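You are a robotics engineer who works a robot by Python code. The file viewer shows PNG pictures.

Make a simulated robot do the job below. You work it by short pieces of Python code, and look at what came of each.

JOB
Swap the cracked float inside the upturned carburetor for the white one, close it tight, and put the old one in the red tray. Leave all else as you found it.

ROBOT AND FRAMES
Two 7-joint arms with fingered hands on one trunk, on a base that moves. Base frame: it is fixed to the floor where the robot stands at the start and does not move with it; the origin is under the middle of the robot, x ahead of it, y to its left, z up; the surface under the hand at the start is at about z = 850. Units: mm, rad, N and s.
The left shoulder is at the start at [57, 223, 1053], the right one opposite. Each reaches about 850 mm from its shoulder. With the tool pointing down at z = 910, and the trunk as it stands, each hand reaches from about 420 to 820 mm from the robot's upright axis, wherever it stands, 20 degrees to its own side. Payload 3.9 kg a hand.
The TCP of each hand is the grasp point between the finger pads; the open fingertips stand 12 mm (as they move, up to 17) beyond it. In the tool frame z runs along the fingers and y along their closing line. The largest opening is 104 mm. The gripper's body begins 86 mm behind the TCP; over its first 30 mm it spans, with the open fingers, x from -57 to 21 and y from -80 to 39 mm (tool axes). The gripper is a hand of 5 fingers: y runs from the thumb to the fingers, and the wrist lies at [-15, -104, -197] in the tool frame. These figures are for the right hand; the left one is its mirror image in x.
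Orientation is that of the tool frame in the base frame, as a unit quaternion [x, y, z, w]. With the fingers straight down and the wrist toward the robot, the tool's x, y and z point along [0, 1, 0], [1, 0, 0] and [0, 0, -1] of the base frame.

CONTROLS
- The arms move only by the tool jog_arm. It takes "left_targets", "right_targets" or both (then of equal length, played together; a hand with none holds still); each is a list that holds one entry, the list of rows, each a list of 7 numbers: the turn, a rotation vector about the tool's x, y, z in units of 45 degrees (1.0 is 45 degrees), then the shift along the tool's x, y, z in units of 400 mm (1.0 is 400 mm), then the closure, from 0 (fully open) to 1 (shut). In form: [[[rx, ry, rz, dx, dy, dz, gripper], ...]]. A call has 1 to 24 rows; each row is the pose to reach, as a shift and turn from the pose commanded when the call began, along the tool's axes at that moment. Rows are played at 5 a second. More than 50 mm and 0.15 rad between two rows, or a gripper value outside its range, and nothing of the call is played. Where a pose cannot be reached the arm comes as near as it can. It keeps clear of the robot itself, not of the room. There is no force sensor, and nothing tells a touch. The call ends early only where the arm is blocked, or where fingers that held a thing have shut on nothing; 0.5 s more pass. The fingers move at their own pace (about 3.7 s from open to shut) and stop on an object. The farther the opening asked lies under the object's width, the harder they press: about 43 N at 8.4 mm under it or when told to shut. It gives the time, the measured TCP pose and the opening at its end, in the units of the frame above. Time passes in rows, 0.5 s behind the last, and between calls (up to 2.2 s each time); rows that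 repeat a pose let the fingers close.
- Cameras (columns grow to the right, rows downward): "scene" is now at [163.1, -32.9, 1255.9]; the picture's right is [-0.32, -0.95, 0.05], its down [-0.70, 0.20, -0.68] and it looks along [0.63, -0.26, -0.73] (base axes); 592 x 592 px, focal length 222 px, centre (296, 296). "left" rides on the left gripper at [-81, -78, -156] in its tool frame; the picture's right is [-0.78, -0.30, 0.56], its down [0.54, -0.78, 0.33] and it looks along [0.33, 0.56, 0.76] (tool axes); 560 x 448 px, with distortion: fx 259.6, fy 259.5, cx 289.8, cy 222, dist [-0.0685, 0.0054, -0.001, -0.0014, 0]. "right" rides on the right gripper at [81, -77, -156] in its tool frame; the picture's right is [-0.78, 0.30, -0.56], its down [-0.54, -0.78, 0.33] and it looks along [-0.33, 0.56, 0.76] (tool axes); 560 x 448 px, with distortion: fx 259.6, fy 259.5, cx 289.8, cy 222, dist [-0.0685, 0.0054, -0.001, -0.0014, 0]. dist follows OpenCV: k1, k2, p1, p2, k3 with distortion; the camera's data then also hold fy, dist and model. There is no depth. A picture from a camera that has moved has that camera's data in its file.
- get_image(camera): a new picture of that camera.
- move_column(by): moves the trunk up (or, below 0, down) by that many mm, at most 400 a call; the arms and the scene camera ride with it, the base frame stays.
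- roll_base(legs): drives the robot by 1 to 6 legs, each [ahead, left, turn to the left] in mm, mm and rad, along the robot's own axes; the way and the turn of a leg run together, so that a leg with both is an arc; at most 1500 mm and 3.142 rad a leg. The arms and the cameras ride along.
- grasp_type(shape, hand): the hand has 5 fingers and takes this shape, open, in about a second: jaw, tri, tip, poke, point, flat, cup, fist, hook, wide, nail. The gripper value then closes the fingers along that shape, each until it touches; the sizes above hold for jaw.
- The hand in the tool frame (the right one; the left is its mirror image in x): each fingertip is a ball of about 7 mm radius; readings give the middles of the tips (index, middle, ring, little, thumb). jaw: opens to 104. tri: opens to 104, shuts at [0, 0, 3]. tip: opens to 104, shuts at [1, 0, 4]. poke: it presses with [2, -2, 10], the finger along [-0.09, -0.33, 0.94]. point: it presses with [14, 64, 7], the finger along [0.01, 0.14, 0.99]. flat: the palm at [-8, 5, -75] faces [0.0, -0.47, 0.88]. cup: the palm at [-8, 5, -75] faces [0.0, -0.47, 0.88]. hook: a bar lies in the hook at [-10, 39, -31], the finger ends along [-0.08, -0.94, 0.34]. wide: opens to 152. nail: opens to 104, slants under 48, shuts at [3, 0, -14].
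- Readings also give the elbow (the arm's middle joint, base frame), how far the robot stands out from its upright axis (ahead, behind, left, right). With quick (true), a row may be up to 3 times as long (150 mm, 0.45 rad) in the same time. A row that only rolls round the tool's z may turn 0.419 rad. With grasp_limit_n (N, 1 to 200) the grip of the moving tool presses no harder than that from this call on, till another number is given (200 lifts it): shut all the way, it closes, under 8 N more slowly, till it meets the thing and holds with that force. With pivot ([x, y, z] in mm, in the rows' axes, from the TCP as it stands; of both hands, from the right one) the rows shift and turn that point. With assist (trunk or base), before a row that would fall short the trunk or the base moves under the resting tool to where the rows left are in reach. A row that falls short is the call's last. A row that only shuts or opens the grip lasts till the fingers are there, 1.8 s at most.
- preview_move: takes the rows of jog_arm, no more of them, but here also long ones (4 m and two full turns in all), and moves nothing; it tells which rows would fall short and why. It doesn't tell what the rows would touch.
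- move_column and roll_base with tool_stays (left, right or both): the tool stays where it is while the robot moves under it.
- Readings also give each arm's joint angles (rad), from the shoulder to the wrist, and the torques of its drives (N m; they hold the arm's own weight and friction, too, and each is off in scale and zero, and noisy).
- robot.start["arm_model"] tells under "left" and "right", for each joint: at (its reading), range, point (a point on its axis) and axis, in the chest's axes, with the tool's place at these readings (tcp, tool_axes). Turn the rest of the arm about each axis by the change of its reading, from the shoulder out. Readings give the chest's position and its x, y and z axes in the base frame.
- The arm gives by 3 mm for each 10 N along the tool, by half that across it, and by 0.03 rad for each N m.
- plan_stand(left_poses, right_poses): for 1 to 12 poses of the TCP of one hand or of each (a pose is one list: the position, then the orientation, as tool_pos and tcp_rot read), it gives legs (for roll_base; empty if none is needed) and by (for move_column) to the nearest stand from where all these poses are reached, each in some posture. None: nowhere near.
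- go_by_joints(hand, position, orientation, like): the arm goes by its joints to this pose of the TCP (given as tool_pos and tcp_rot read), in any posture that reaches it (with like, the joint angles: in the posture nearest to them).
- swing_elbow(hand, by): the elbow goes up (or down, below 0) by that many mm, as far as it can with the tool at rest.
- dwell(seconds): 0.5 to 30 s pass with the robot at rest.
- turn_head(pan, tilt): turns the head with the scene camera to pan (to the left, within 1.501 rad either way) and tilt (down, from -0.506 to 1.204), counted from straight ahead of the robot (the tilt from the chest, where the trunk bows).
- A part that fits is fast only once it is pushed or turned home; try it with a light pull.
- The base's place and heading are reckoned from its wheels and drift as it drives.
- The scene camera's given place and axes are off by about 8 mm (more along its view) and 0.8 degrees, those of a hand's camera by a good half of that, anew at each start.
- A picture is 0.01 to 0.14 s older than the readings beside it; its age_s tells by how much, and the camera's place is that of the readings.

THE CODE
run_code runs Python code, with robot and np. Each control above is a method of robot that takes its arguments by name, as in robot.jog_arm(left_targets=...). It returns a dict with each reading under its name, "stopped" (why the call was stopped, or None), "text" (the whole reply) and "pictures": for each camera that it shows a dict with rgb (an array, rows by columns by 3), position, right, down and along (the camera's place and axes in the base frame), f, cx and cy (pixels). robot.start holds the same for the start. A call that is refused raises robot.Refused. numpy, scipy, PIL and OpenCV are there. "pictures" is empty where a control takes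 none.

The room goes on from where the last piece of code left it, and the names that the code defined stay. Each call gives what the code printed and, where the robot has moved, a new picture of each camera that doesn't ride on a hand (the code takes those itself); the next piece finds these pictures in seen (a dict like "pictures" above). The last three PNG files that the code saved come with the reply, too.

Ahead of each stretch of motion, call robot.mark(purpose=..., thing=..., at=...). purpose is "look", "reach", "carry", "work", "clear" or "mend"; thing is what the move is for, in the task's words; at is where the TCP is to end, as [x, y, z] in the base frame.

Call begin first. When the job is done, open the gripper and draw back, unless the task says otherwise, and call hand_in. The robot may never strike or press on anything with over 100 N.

Request:
begin()

```text
The code runs in /workdir/runs/start0.
time_s: 0.0
left_tool_pos: [556.4, 57.9, 1162.3]
left_tcp_rot: [0.706, 0.708, -0.001, -0.001]
left_width: 103.7
left_shape: jaw
left_fingertips: [[-6.0, 57.0, 2.7], [10.9, 58.4, 4.4], [27.7, 59.6, -0.4], [43.5, 57.3, -19.2], [-0.1, -58.9, 2.6]]
left_joint angles: [1.995, 0.206, -0.883, 1.332, 1.007, -2.012, 0.862]
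left_joint torques: [16.53, -0.04, 5.31, 2.95, -0.89, 0.73, -0.16]
left_elbow: [367.2, 275.7, 1149.5]
right_tool_pos: [367.5, -332.2, 1144.4]
right_tcp_rot: [0.707, 0.707, 0.0, 0.0]
right_width: 103.5
right_shape: jaw
right_fingertips: [[6.5, 57.6, 3.1], [-11.4, 59.0, 3.8], [-28.0, 58.6, 0.4], [-43.1, 56.8, -18.4], [0.1, -59.0, 2.1]]
right_joint angles: [2.112, 1.203, -0.878, 1.998, 1.669, -2.012, 0.784]
right_joint torques: [12.08, -3.17, 3.79, -2.02, -0.59, 0.68, -0.02]
right_elbow: [174.9, -520.3, 1115.9]
trunk travel left (down, up): [-177.0, 214.0]
robot x, y, heading: [2.6, 2.1, 0.006]
stands out: [632.0, 423.0, 352.0, 601.0]
chest position: [19.4, -1.7, 1058.3]
chest axes: [[0.9863, 0.0003, -0.1651], [0.0, 1.0, 0.0015], [0.1651, -0.0015, 0.9863]]
head pan, tilt: [-0.333, 0.661]
at 0 s; pictures: scene
```

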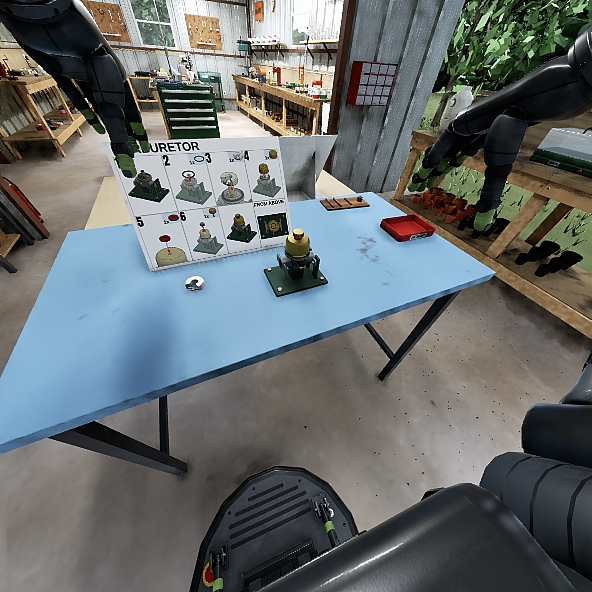

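```python
from PIL import Image
import cv2, json
print(robot.start.keys())
def grab(cam):
    r=robot.get_image(camera=cam)
    return r['pictures'][cam]
P={}
for c in ['scene','left','right']:
    P[c]=grab(c)
    print(c,{k:v for k,v in P[c].items() if k!='rgb'})
def save(p,name,box=None,s=1):
    im=Image.fromarray(p['rgb'] if isinstance(p,dict) else p)
    if box: im=im.crop(box)
    if s!=1: im=im.resize((int(im.width*s),int(im.height*s)),Image.LANCZOS)
    im.save(name)
save(P['scene'],'a.png',(100,120,460,320),4)
save(P['left'],'b.png',s=2)
save(P['right'],'c.png',s=2)
print(robot.start['arm_model'])
```

```text
dict_keys(['stopped', 'text', 'time_s', 'left_tool_pos', 'left_tcp_rot', 'left_width', 'left_shape', 'left_fingertips', 'left_joint angles', 'left_joint torques', 'left_elbow', 'right_tool_pos', 'right_tcp_rot', 'right_width', 'right_shape', 'right_fingertips', 'right_joint angles', 'right_joint torques', 'right_elbow', 'trunk travel left (down, up)', 'robot x, y, heading', 'stands out', 'chest position', 'chest axes', 'head pan, tilt', 'pictures', 'arm_model'])
scene {'position': array([ 163.1,  -32.9, 1255.9]), 'right': array([-0.3225, -0.9451,  0.0526]), 'down': array([-0.7026,  0.2019, -0.6823]), 'along': array([ 0.6342, -0.257 , -0.7292]), 'f': 221.6, 'cx': 296.0, 'cy': 296.0, 'age_s': 0.094}
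left {'position': array([ 478.8,  -22.9, 1317.5]), 'right': array([-0.2972, -0.7757, -0.5568]), 'down': array([-0.7773,  0.5352, -0.3305]), 'along': array([ 0.5544,  0.3345, -0.762 ]), 'f': 259.6, 'cx': 289.8, 'cy': 222.0, 'fy': 259.5, 'dist': array([-0.0685,  0.0054, -0.001 , -0.0014,  0.    ]), 'model': 'radial', 'age_s': 0.087}
right {'position': array([ 290.5, -250.8, 1300.7]), 'right': array([ 0.2972, -0.7758,  0.5566]), 'down': array([-0.7755, -0.5362, -0.3333]), 'along': array([ 0.5569, -0.3326, -0.761 ]), 'f': 259.6, 'cx': 289.8, 'cy': 222.0, 'fy': 259.5, 'dist': array([-0.0685,  0.0054, -0.001 , -0.0014,  0.    ]), 'model': 'radial', 'age_s': 0.088}
{'left': {'at': [1.99491, 0.2063, -0.88244, 1.33134, 1.00758, -2.01184, 0.86219], 'range': [[-1.15192, 2.96706], [-0.40143, 2.56563], [-2.56563, 2.56563], [0.03491, 2.51327], [-2.86234, 2.86234], [-2.00713, 2.00713], [-3.00197, 3.00197]], 'point': [[38.2, 155.1, 0.2], [38.2, 224.6, 0.1], [125.8, 244.8, 39.8], [327.8, 276.8, 145.3], [355.0, 218.1, 220.0], [374.8, 77.3, 368.6], [414.7, 77.2, 330.7]], 'axis': [[-0.0002, -1.0, 0.0015], [-0.4131, 0.0015, 0.9107], [-0.8914, -0.2052, -0.4041], [0.4374, -0.6229, -0.6486], [-0.0963, 0.6847, -0.7225], [-0.5224, -0.6526, -0.5488], [-0.7251, 0.0013, 0.6886]], 'slides': [False, False, False, False, False, False, False], 'tcp': [510.3, 61.9, 191.3], 'tool_axes': [[-0.0007, 1.0, -0.0027], [0.9863, 0.0012, 0.1647], [0.1647, -0.0025, -0.9863]]}, 'right': {'at': [2.11237, 1.20306, -0.87773, 1.99893, 1.66888, -2.01202, 0.78278], 'range': [[-1.15192, 2.96706], [-0.40143, 2.56563], [-2.56563, 2.56563], [0.03491, 2.51327], [-2.86234, 2.86234], [-2.00713, 2.00713], [-3.00197, 3.00197]], 'point': [[38.1, -151.9, 0.6], [38.1, -221.5, 0.7], [68.3, -313.1, 19.1], [144.5, -521.5, 80.4], [165.1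, -474.2, 164.7], [192.0, -342.6, 320.4], [232.0, -342.7, 282.6]], 'axis': [[-0.0002, -1.0, 0.0015], [0.517, -0.0014, -0.856], [0.3075, -0.9329, 0.1872], [-0.9081, -0.229, 0.3506], [0.1308, 0.6402, 0.757], [0.4848, -0.7074, 0.5144], [0.7261, -0.0023, -0.6876]], 'slides': [False, False, False, False, False, False, False], 'tcp': [327.8, -328.2, 143.2], 'tool_axes': [[0.0002, 1.0, -0.0032], [0.9861, 0.0004, 0.1661], [0.1661, -0.0032, -0.9861]]}}
at 0 s; pictures: a.png, b.png, c.png
```

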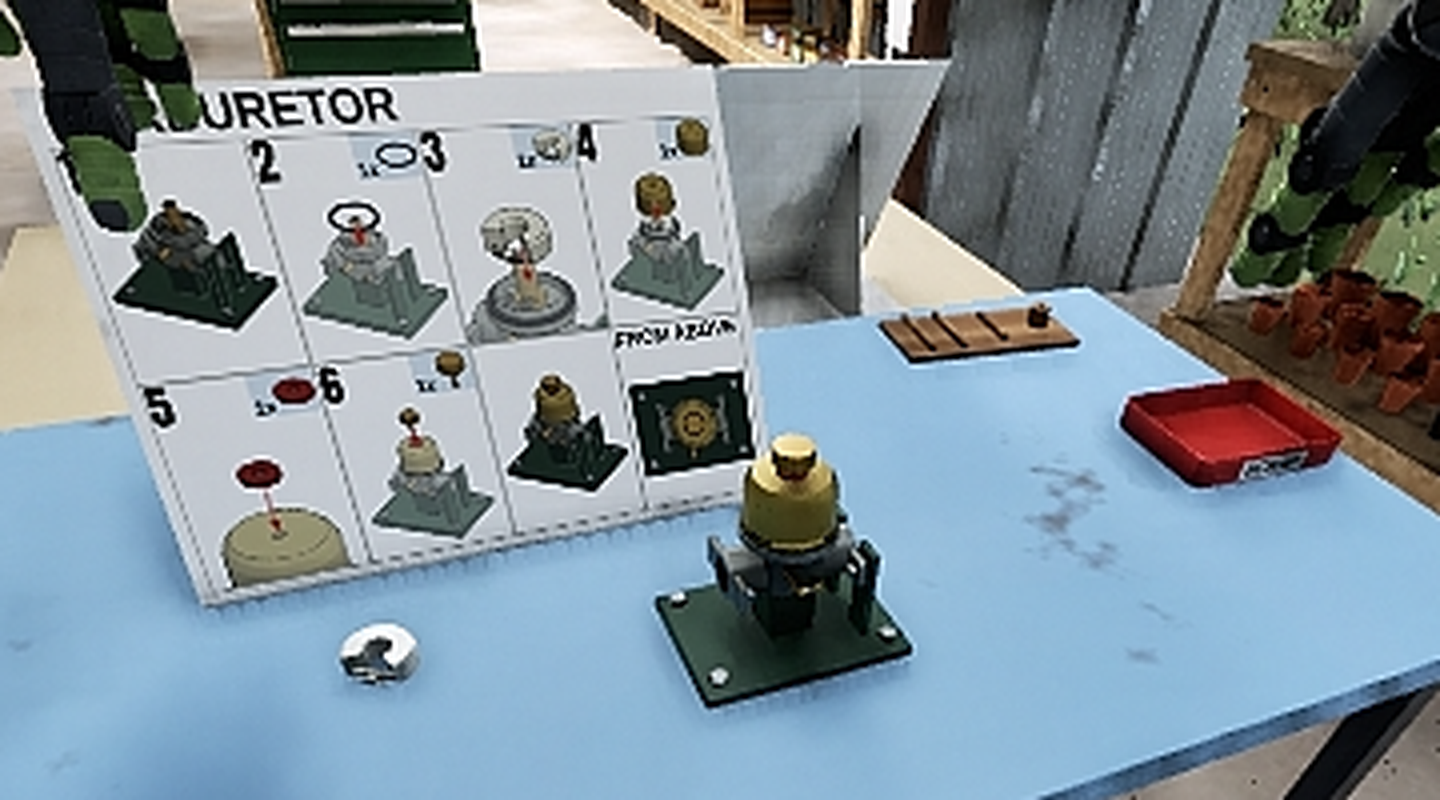

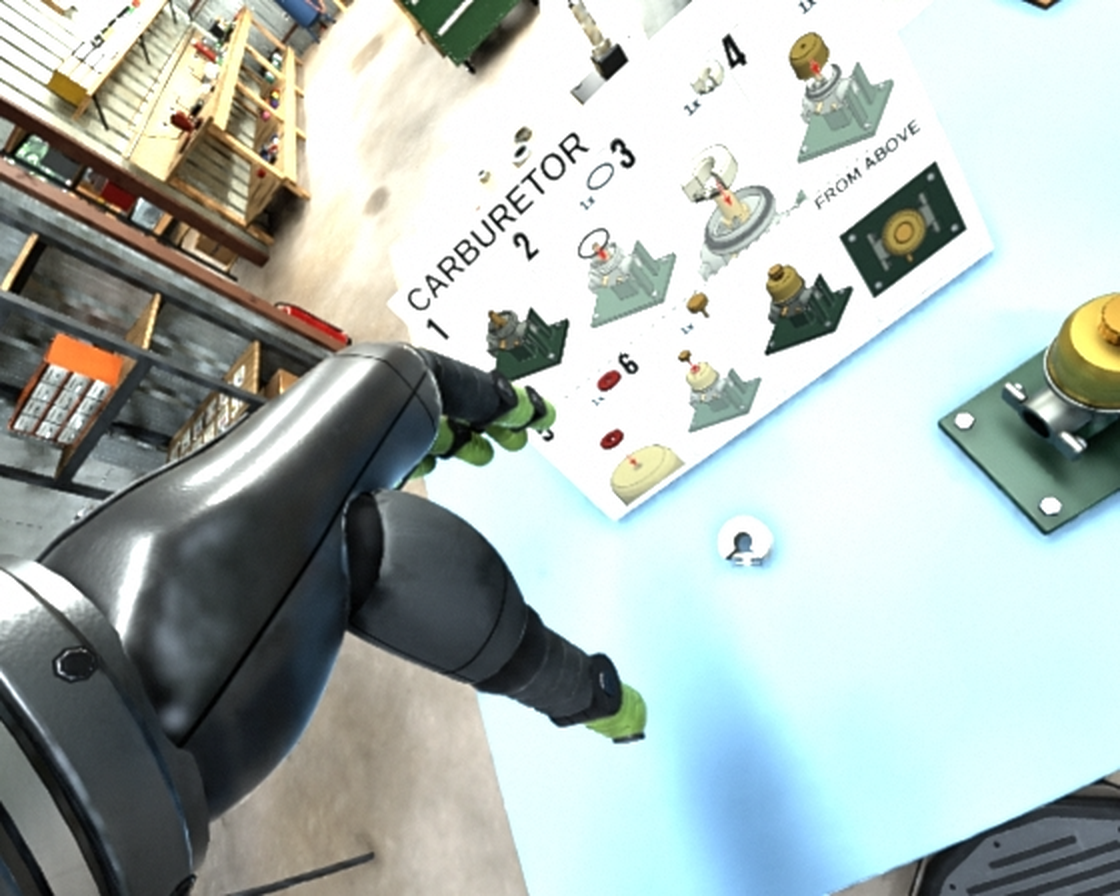

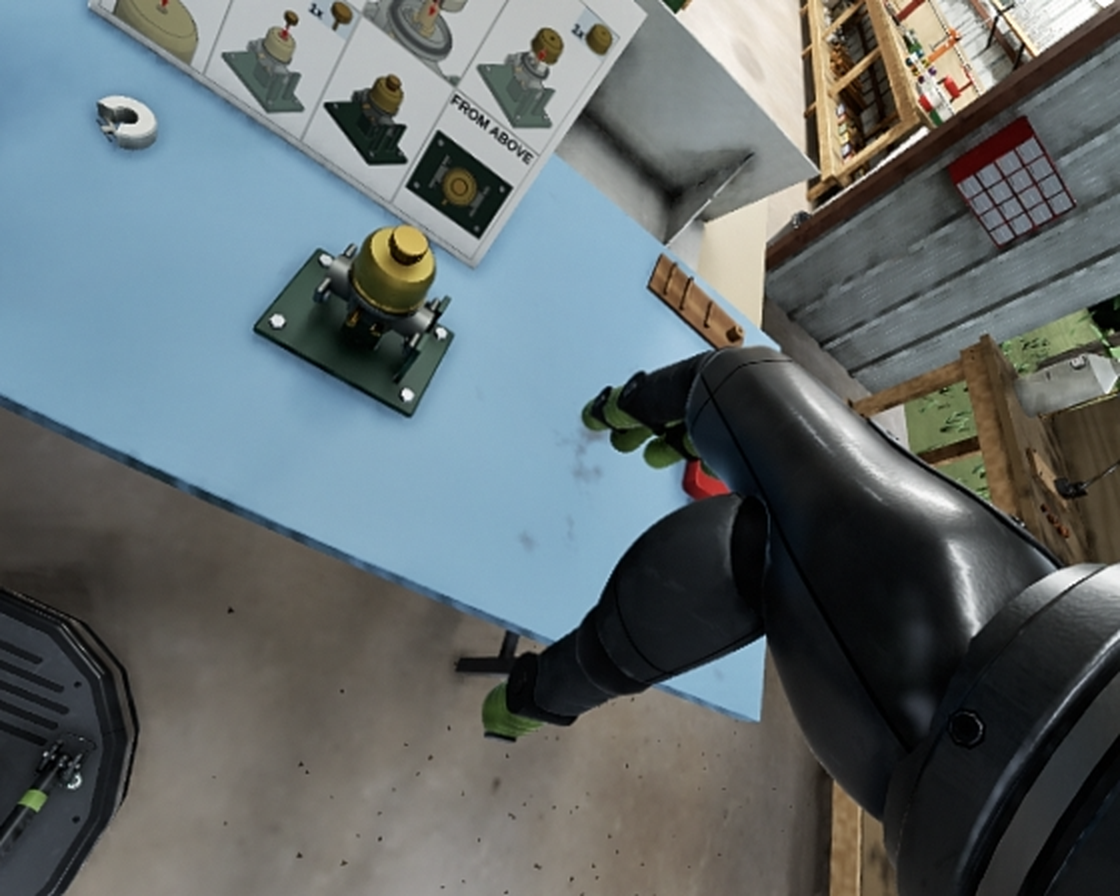

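```python
def multi(cam,n=6):
    ps=[grab(cam) for _ in range(n)]
    p=dict(ps[-1]); p['rgb']=np.mean([q['rgb'].astype(float) for q in ps],0).round().astype(np.uint8)
    return p
P0={c:multi(c) for c in ['scene','left','right']}
save(P0['left'],'a.png',(230,0,510,270),4)
save(P0['right'],'b.png',(30,0,300,220),5)
save(P0['left'],'c.png',(340,130,560,310),6)
```

```text
at 0 s; pictures: a.png, b.png, c.png
```

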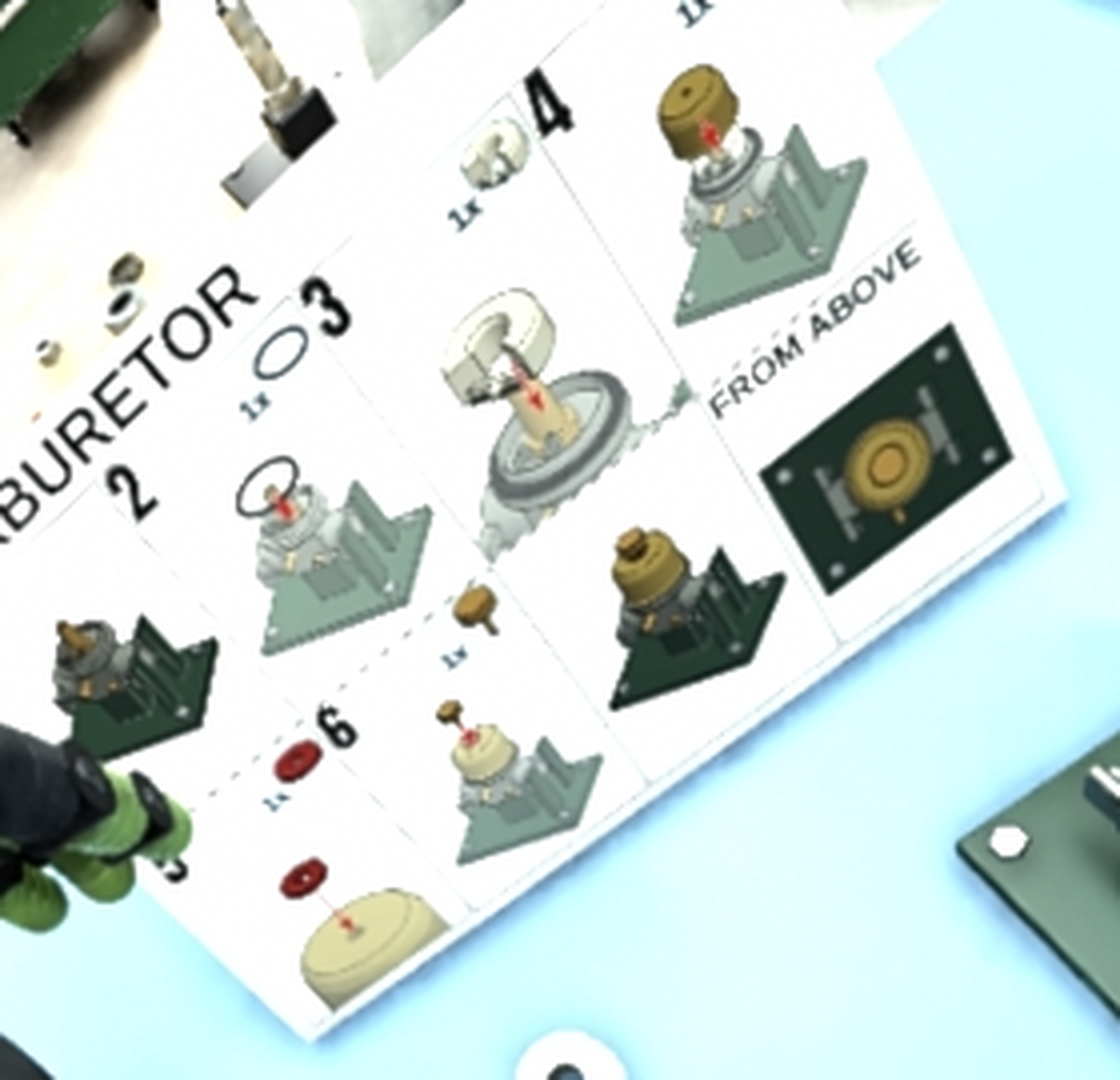

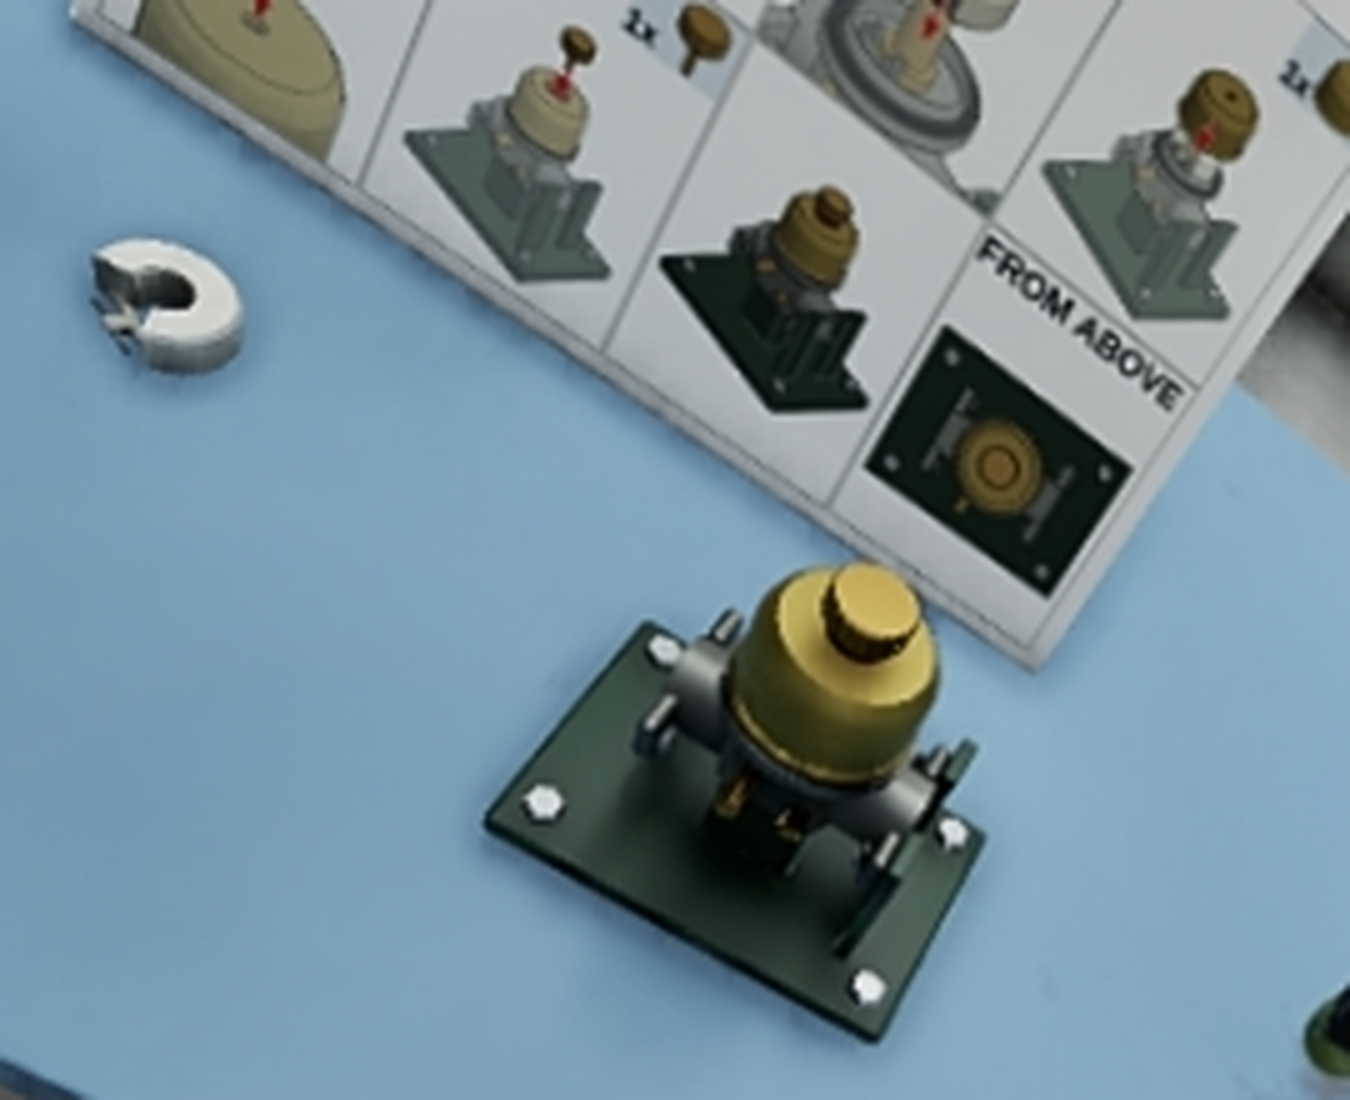

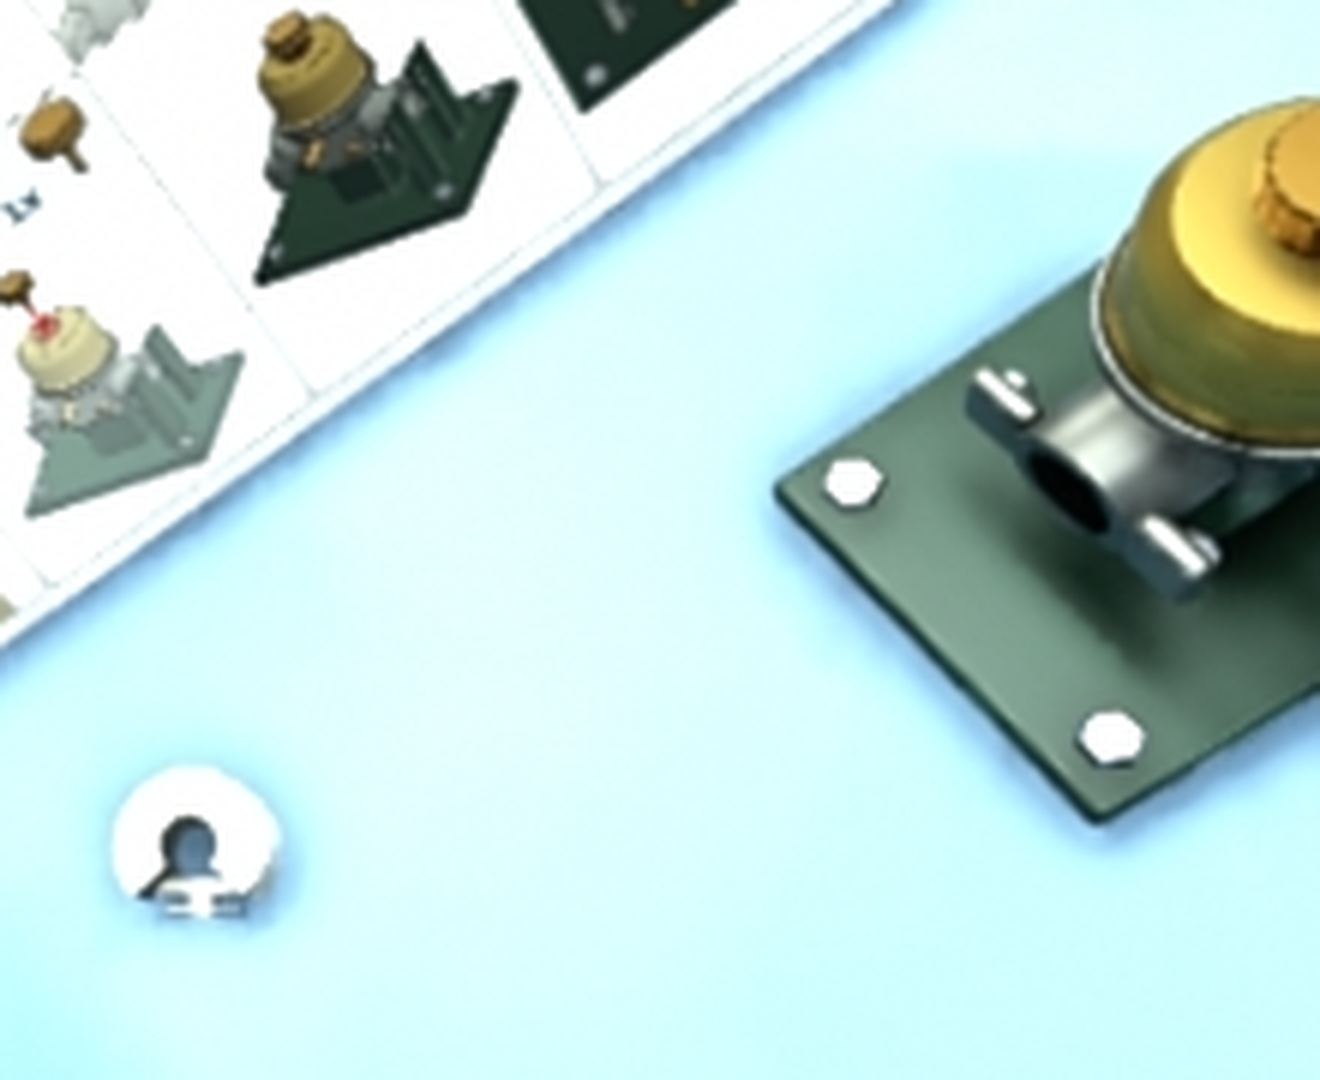

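```python
from scipy.spatial.transform import Rotation as Rot
from scipy.optimize import least_squares
np.set_printoptions(precision=2,suppress=True)
def K(p): return np.array([[p['f'],0,p['cx']],[0,p.get('fy',p['f']),p['cy']],[0,0,1.]])
def Rc(p): return np.array([p['right'],p['down'],p['along']],float).T
def D(p): return np.array(p.get('dist',np.zeros(5)),float)
def ray(p,uv):
    x=cv2.undistortPoints(np.array([[uv]],float),K(p),D(p))[0,0]
    d=Rc(p)@np.array([x[0],x[1],1.]); return np.array(p['position'],float),d/np.linalg.norm(d)
def onz(p,uv,z):
    o,d=ray(p,uv); return o+d*(z-o[2])/d[2]
def proj(p,X):
    X=np.atleast_2d(np.array(X,float)); c=(X-p['position'])@np.linalg.inv(Rc(p)).T
    return cv2.projectPoints(c.reshape(-1,1,3),np.zeros(3),np.zeros(3),K(p),D(p))[0][:,0]
def tri(obs):
    A=np.zeros((3,3));b=np.zeros(3);rs=[]
    for p,uv in obs:
        o,d=ray(p,uv);M=np.eye(3)-np.outer(d,d);A+=M;b+=M@o;rs.append((o,M))
    X=np.linalg.solve(A,b); return X,[round(float(np.linalg.norm(M@(X-o))),2) for o,M in rs]
def z2(uv,box,s): return (box[0]+(uv[0])/s-0.5, box[1]+(uv[1])/s-0.5)
bR=(30,0,300,220); bL=(340,130,560,310); bS=(100,120,460,320)
pts={'boltFL':((543,803),(1111,738),(719,677)),'boltBL':((663,650),(853,481),(679,598)),'boltFR':((867,986),None,(887,633)),'float':((165,285),(190,840),(379,648)),'knob':((875,600),None,(794,446))}
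for k,(r,l,s) in pts.items():
    obs=[(P0['right'],z2(r,bR,5)),(P0['scene'],z2(s,bS,4))]
    if l: 
        obs.append((P0['left'],z2(l,bL,6)))
        print(k,'RL',tri([obs[0],obs[2]]))
    print(k,tri(obs))
save(P0['scene'],'a.png',(250,215,340,305),12)
save(P0['scene'],'b.png',(310,185,450,255),9)
save(P0['scene'],'c.png',(200,140,300,215),12)
```

```text
boltFL RL (array([ 534.49, -138.85,  867.51]), [1.08, 1.08])
boltFL (array([ 534.62, -138.46,  867.86]), [1.14, 0.81, 1.18])
boltBL RL (array([ 616.12, -132.61,  868.86]), [1.54, 1.54])
boltBL (array([ 616.61, -132.73,  867.03]), [1.53, 0.84, 1.81])
boltFR (array([ 547.63, -258.61,  862.13]), [2.04, 2.04])
float RL (array([618.32,  61.06, 873.9 ]), [1.07, 1.07])
float (array([618.69,  60.28, 870.06]), [3.37, 4.61, 1.78])
knob (array([ 584.97, -196.58,  989.5 ]), [0.1, 0.1])
at 0 s; pictures: a.png, b.png, c.png
```

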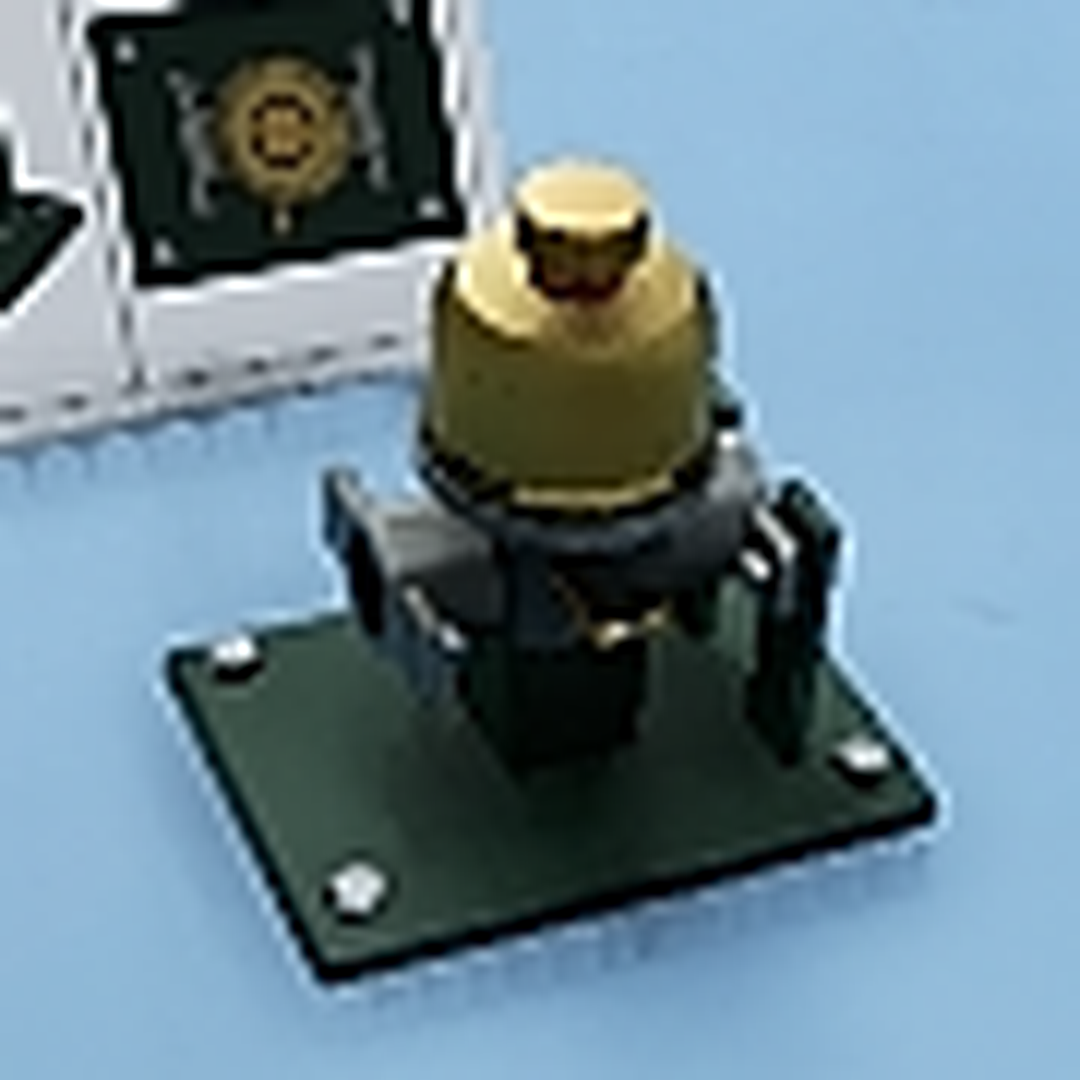

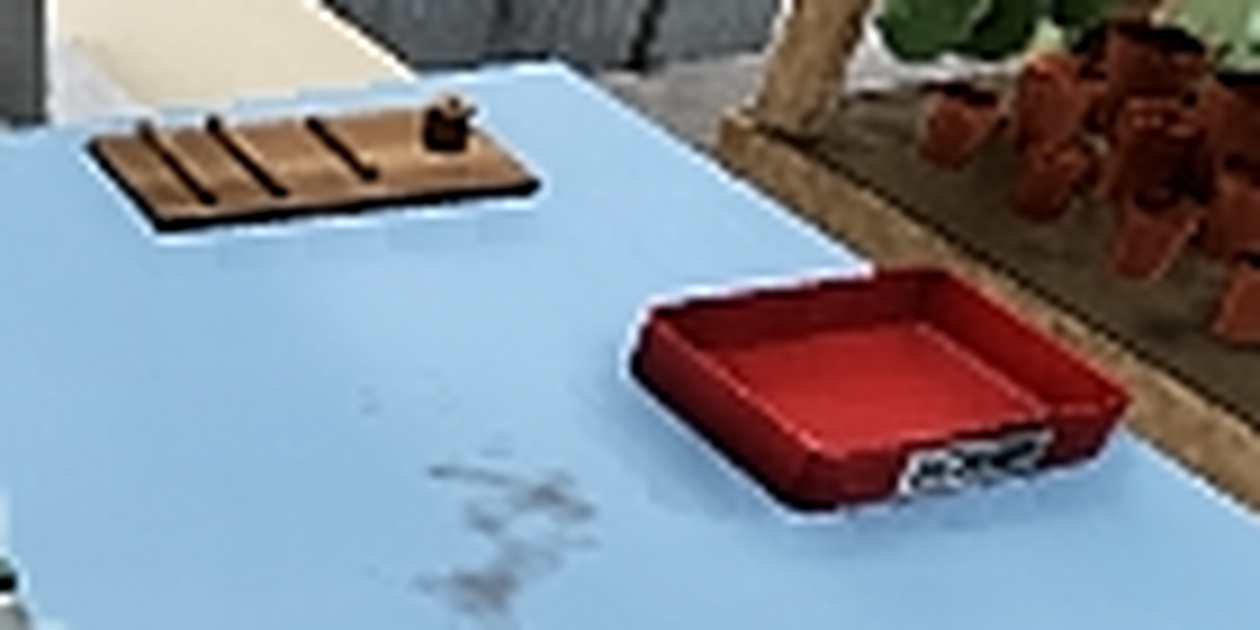

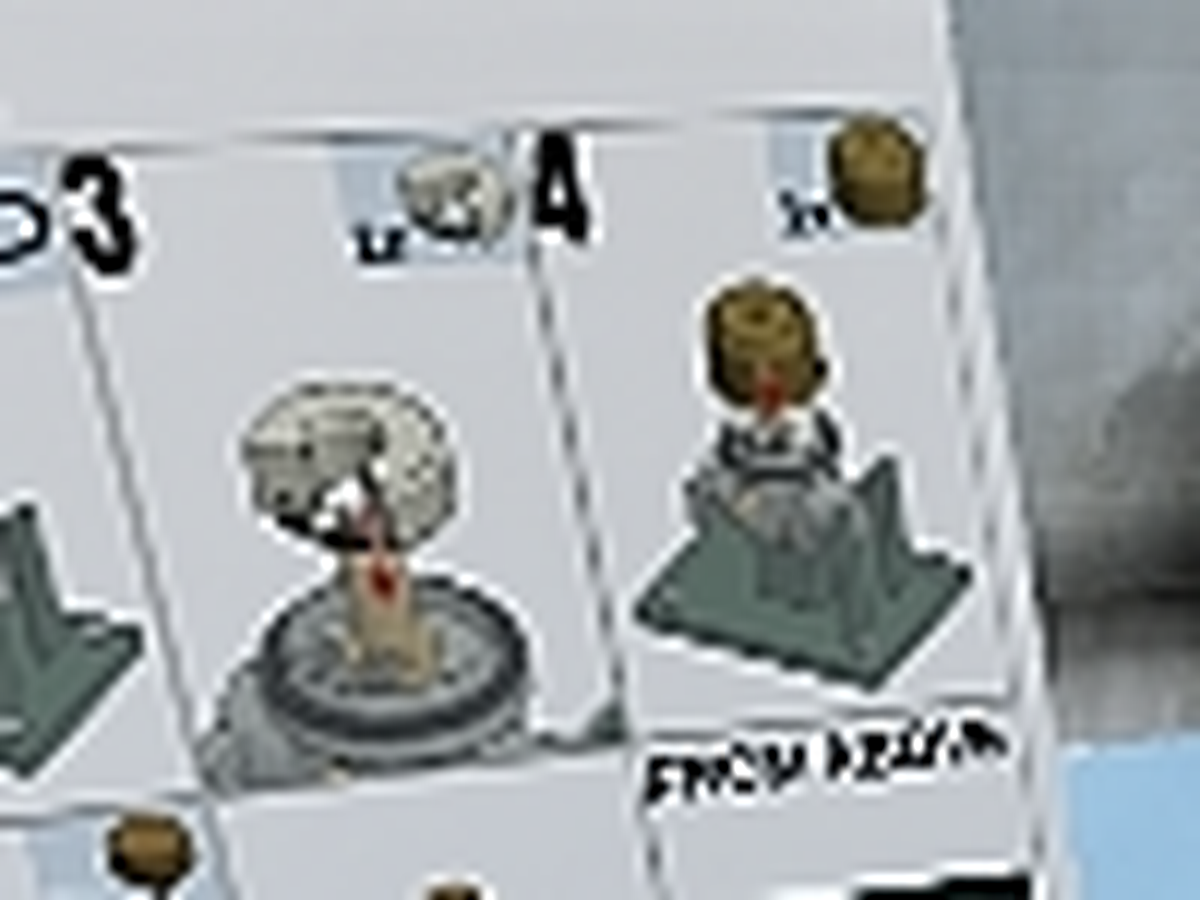

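```python
S=P0['scene'];Rr=P0['right'];L=P0['left']
print('sheet BR',tri([(Rr,(237,132.5)),(L,(496.5,125.5))]))
print('sheet BL',tri([(Rr,(44,3.5)),(L,(308,259.5)),(S,(151,271))]))
print('sheet TR',tri([(Rr,(323,8)),(S,(278.5,136.5))]))
print('sheet TL',tri([(L,(194,150)),(S,(105,142))]))
b=(310,185,450,255)
for n,uv in dict(bd1=(88,148),bd2=(162,225),bd3=(540,185),sock=(448,110)).items(): print(n,onz(S,z2(uv,b,9),860))
for n,uv in dict(t1=(645,312),t2=(925,265),t3=(1130,402),t4=(815,457)).items(): print(n,onz(S,z2(uv,b,9),880))
for n,uv in dict(t4=(812,510),t3=(1095,460),t1=(632,368)).items(): print(n,onz(S,z2(uv,b,9),853))
for uv in [(495,274),(372,192),(69,232),(0,444),(250,360)]: print(onz(S,uv,853))
print('tablecorner',tri([(S,(495,274)),(Rr,(380,360))]))
save(Rr,'a.png',(310,115,390,185),14)
save(Rr,'b.png',(35,35,95,90),18)
save(Rr,'c.png',(160,100,240,180),13)
```

```text
sheet BR (array([ 730.25, -242.66,  863.68]), [0.97, 0.97])
sheet BL (array([703.23, 168.49, 859.51]), [4.03, 2.53, 5.69])
sheet TR (array([ 901.75, -239.2 , 1105.78]), [3.55, 3.55])
sheet TL (array([ 875.93,  184.71, 1106.75]), [6.38, 6.38])
bd1 [ 991.37 -439.71  860.  ]
bd2 [ 913.02 -441.63  860.  ]
bd3 [ 910.98 -632.    860.  ]
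sock [ 993.53 -631.17  860.  ]
t1 [ 762.94 -582.11  880.  ]
t2 [ 770.25 -725.9   880.  ]
t3 [ 656.51 -731.14  880.  ]
t4 [ 653.58 -582.08  880.  ]
t4 [ 657.26 -596.41  853.  ]
t3 [ 658.83 -733.19  853.  ]
t1 [ 766.11 -588.54  853.  ]
[ 434.89 -771.34  853.  ]
[1042.53 -729.45  853.  ]
[965.75 415.92 853.  ]
[354.33 333.12 853.  ]
[377.29 -33.98 853.  ]
tablecorner (array([ 444.51, -814.49,  833.05]), [6.28, 6.28])
at 0 s; pictures: a.png, b.png, c.png
```

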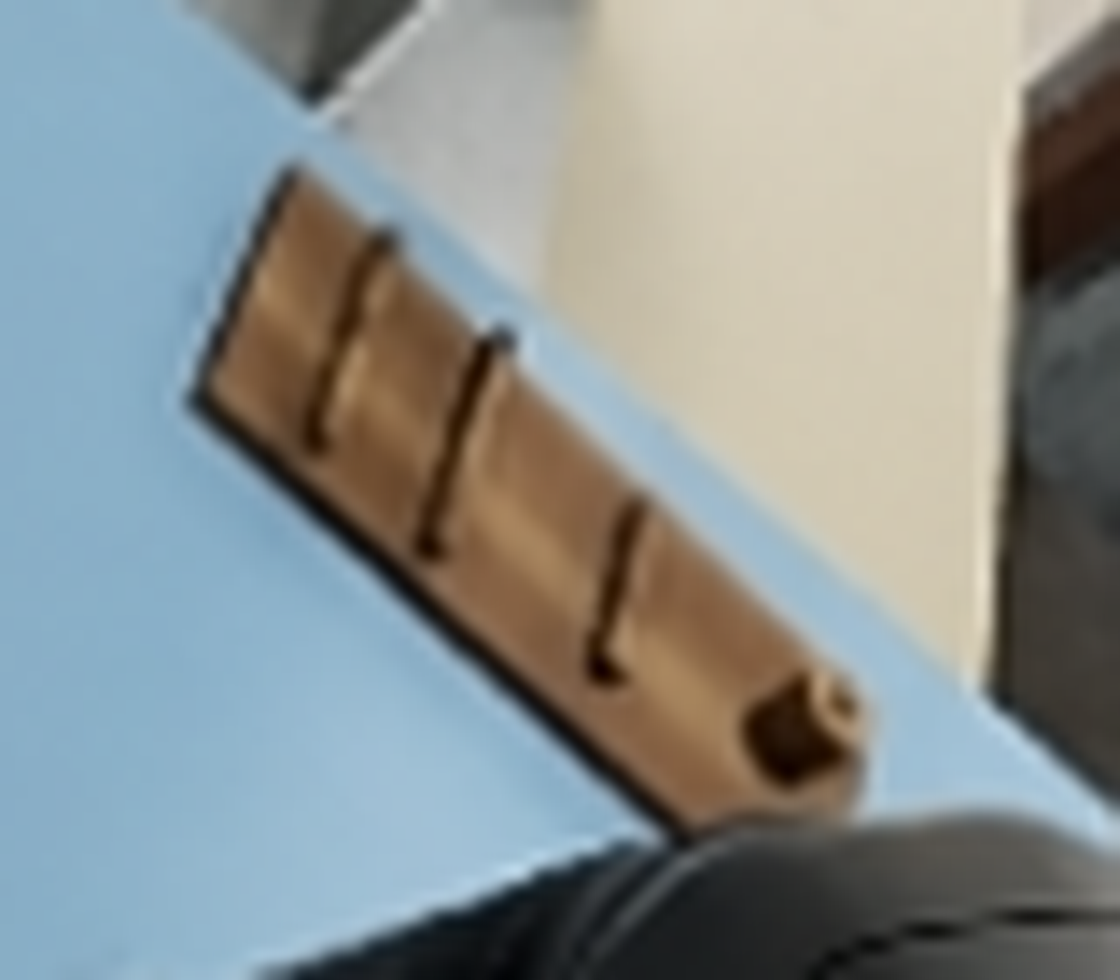

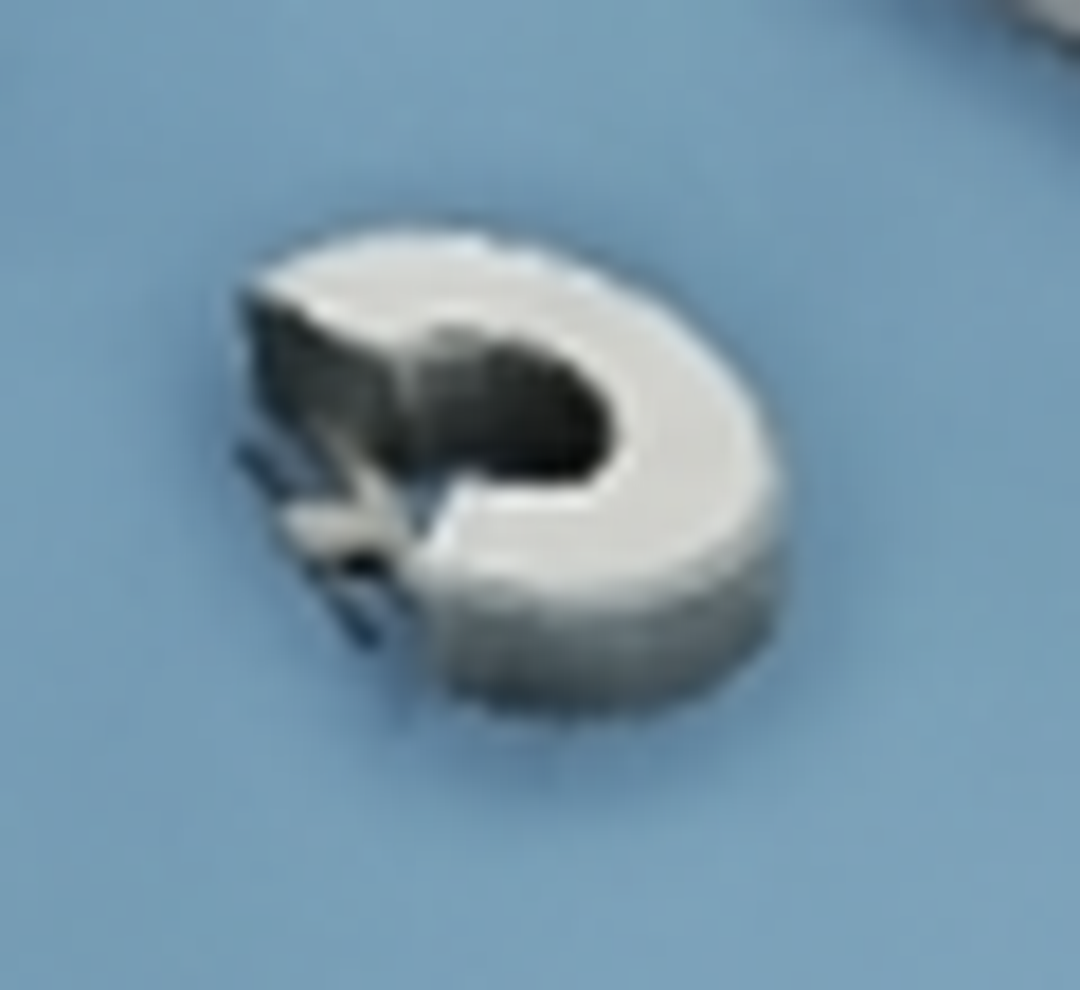

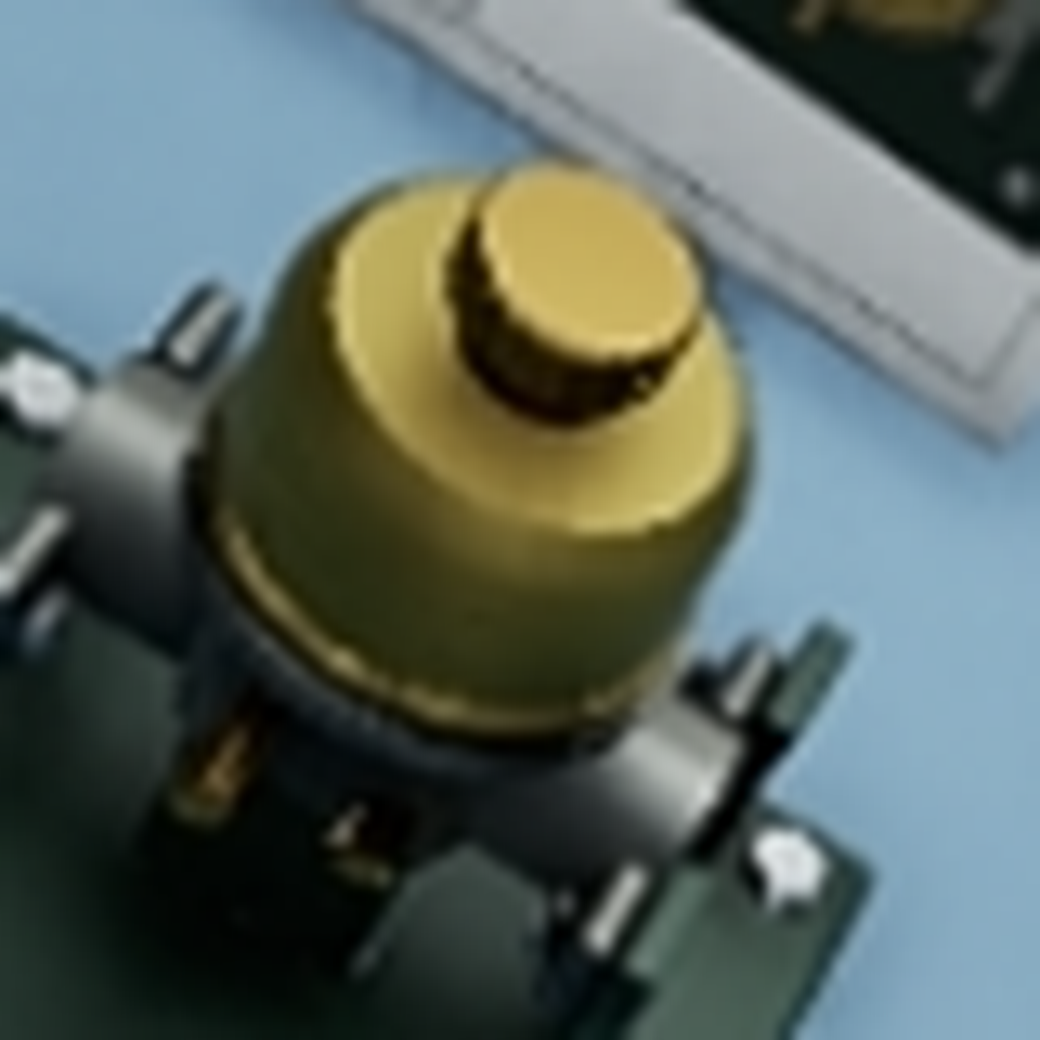

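```python
AM=robot.start['arm_model']
st=robot.start
def fk_c(h,q):
    m=AM[h]; R=np.eye(3); t=np.zeros(3); pts=[];axs=[]
    for i in range(7):
        a=np.array(m['axis'][i]);a=a/np.linalg.norm(a);p=np.array(m['point'][i])
        pts.append(R@p+t);axs.append(R@a)
        Ri=Rot.from_rotvec(a*(q[i]-m['at'][i])).as_matrix()
        t=t+R@(p-Ri@p);R=R@Ri
    return R@np.array(m['tcp'])+t, R@np.array(m['tool_axes']).T, np.array(pts),np.array(axs)
def chest(s): return np.array(s['chest position']),np.array(s['chest axes']).T
cp,cR=chest(st)
for h in ['left','right']:
    p,R,pts,ax=fk_c(h,st[h+'_joint angles']); print(cp+cR@p, st[h+'_tool_pos'], cp+pts@cR.T)
def Rdown(yaw,tilt=0,roll=0):
    R0=np.array([[0,1,0],[1,0,0],[0,0,-1.]]).T
    return Rot.from_euler('z',yaw,degrees=True).as_matrix()@R0@Rot.from_euler('xy',[tilt,roll],degrees=True).as_matrix()
def ik(h,pos,R,q0,cp=cp,cR=cR,it=60):
    pt=cR.T@(np.array(pos)-cp);Rt=cR.T@R;q=np.array(q0,float);rg=np.array(AM[h]['range']);lo=rg[:,0]+.02;hi=rg[:,1]-.02
    for k in range(it):
        p,Rr_,pts,ax=fk_c(h,q)
        e=np.r_[(pt-p)/300,Rot.from_matrix(Rt@Rr_.T).as_rotvec()]
        if np.linalg.norm(e)<1e-3 and k>2: break
        J=np.vstack([np.cross(ax,p-pts).T/300,ax.T])
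        free=np.ones(7,bool)
        for _ in range(3):
            Jf=J*free; Ji=Jf.T@np.linalg.inv(Jf@Jf.T+1e-4*np.eye(6))
            u=(q-(lo+hi)/2)/((hi-lo)/2)
            dq=Ji@e+(np.eye(7)-Ji@Jf)@(-0.1*u**5*free)*(k<10)
            bad=((q+dq<lo)|(q+dq>hi))&free&((q<=lo+1e-6)|(q>=hi-1e-6))
            if not bad.any():break
            free&=~bad
        dq*=min(1,0.3/np.abs(dq).max());q=np.clip(q+dq,lo,hi)
    return q,np.linalg.norm(e)
def yawrange(h,pos,cp=cp,cR=cR):
    q0,e=ik(h,pos,Rdown(0),st[h+'_joint angles'],cp,cR)
    if e>3e-3: 
        q0,e=ik(h,pos,Rdown(-40),st[h+'_joint angles'],cp,cR);y0=-40
        if e>3e-3:return None
    else:y0=0
    out=[]
    for sg in(-1,1):
        q=q0;y=y0
        while abs(y)<260:
            q,e=ik(h,pos,Rdown(y+sg*10),q,cp,cR)
            if e>3e-3:break
            y+=sg*10
        out.append(y)
    return out
for h in ['left','right']:
  for dz in (0,100):
    for d in [(0,0),(0,-100),(0,-200),(60,-100),(60,-200)]:
        print(h,dz,d,yawrange(h,[585-d[0],-196-d[1],990-dz]))
print(onz(S,(185,472),0),onz(S,(383,378),0),onz(S,(275,468),250))
```

```text
[ 554.23   59.93 1162.77] [556.4, 57.9, 1162.3] [[  57.11  153.41 1052.42]
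 [  57.09  222.91 1052.43]
 [ 150.05  243.05 1077.16]
 [ 366.71  274.88 1147.93]
 [ 405.81  215.99 1216.99]
 [ 449.73   74.83 1359.98]
 [ 482.85   74.84 1316.03]]
[ 366.51 -330.05 1144.86] [367.5, -332.2, 1144.4] [[  57.08 -153.59 1052.37]
 [  57.09 -223.19 1052.37]
 [  89.93 -314.81 1065.38]
 [ 175.24 -523.27 1112.92]
 [ 209.56 -476.16 1192.74]
 [ 261.98 -344.9  1342.1 ]
 [ 295.15 -344.92 1298.19]]
left 0 (0, 0) [-80, 0]
left 0 (0, -100) [-100, 50]
left 0 (0, -200) [-120, 90]
left 0 (60, -100) [-140, 60]
left 0 (60, -200) [-160, 110]
left 100 (0, 0) [-90, 0]
left 100 (0, -100) [-110, 50]
left 100 (0, -200) [-130, 100]
left 100 (60, -100) [-150, 70]
left 100 (60, -200) [-180, 130]
right 0 (0, 0) [-120, 130]
right 0 (0, -100) [-110, 130]
right 0 (0, -200) [-80, 120]
right 0 (60, -100) [-130, 160]
right 0 (60, -200) [-100, 150]
right 100 (0, 0) [-140, 150]
right 100 (0, -100) [-120, 140]
right 100 (0, -200) [-90, 130]
right 100 (60, -100) [-130, 210]
right 100 (60, -200) [-130, 180]
[393.21 331.79   0.  ] [ 486.67 -756.02   -0.  ] [258.15 -41.44 250.  ]
at 0 s; pictures: none, as the robot has not moved
```

```python
for d in [(70,-170),(80,-180),(90,-190),(100,-200)]:
    print(d,'L knob',yawrange('left',[585-d[0],-196-d[1],990]),'R carb',yawrange('right',[585-d[0],-196-d[1],955]))
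    for n,pos,yaws in [('float',(618,60,868),(30,45,55,70,80)),('floathi',(618,60,1000),(30,45,55,70,80)),('tray',(710,-655,875),(-30,0,30,50))]:
        print('  ',n,[ (y,round(ik('right',np.array(pos)-[d[0],d[1],0],Rdown(y),st['right_joint angles'])[1],3)) for y in yaws])
def Q(R): return Rot.from_matrix(R).as_quat().tolist()
r=robot.plan_stand(left_poses=[[585,-196,990]+Q(Rdown(y)) for y in(-120,0,70)],right_poses=[[618,60,868]+Q(Rdown(55)),[618,60,990]+Q(Rdown(60)),[710,-655,875]+Q(Rdown(0)),[585,-196,955]+Q(Rdown(100))])
print(r['text'])
# float hinge direction
a=onz(L,z2((165,913),bL,6),858);b_=onz(L,z2((245,915),bL,6),858);print(a,b_,np.degrees(np.arctan2(*(a-b_)[[1,0]])))
a=onz(Rr,z2((240,445),(35,35),18),858);b_=onz(Rr,z2((375,645),(35,35),18),858);print(a,b_,np.degrees(np.arctan2(*(a-b_)[[1,0]])))
```

```text
(70, -170) L knob [-160, 100] R carb [-130, 170]
   float [(30, np.float64(0.0)), (45, np.float64(0.0)), (55, np.float64(0.0)), (70, np.float64(0.0)), (80, np.float64(0.0))]
   floathi [(30, np.float64(0.0)), (45, np.float64(0.0)), (55, np.float64(0.0)), (70, np.float64(0.0)), (80, np.float64(0.0))]
   tray [(-30, np.float64(0.0)), (0, np.float64(0.0)), (30, np.float64(0.0)), (50, np.float64(0.027))]
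(80, -180) L knob [-160, 100] R carb [-130, 180]
   float [(30, np.float64(0.0)), (45, np.float64(0.0)), (55, np.float64(0.0)), (70, np.float64(0.0)), (80, np.float64(0.0))]
   floathi [(30, np.float64(0.0)), (45, np.float64(0.0)), (55, np.float64(0.0)), (70, np.float64(0.0)), (80, np.float64(0.001))]
   tray [(-30, np.float64(0.0)), (0, np.float64(0.0)), (30, np.float64(0.0)), (50, np.float64(0.0))]
(90, -190) L knob [-170, 110] R carb [-130, 190]
   float [(30, np.float64(0.0)), (45, np.float64(0.0)), (55, np.float64(0.0)), (70, np.float64(0.0)), (80, np.float64(0.0))]
   floathi [(30, np.float64(0.0)), (45, np.float64(0.0)), (55, np.float64(0.0)), (70, np.float64(0.0)), (80, np.float64(0.001))]
   tray [(-30, np.float64(0.0)), (0, np.float64(0.0)), (30, np.float64(0.001)), (50, np.float64(0.0))]
(100, -200) L knob [-180, 120] R carb [-130, 190]
   float [(30, np.float64(0.0)), (45, np.float64(0.0)), (55, np.float64(0.0)), (70, np.float64(0.0)), (80, np.float64(0.0))]
   floathi [(30, np.float64(0.0)), (45, np.float64(0.0)), (55, np.float64(0.0)), (70, np.float64(0.0)), (80, np.float64(0.0))]
   tray [(-30, np.float64(0.0)), (0, np.float64(0.0)), (30, np.float64(0.0)), (50, np.float64(0.0))]
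legs: [[225.0, -150.0, 0.0]]
by: 0.0
[608.52  80.09 858.  ] [597.12  59.38 858.  ] 61.178978891043236
[606.86  81.31 858.  ] [596.66  59.05 858.  ] 65.39162617965029
at 0 s; pictures: scene
```

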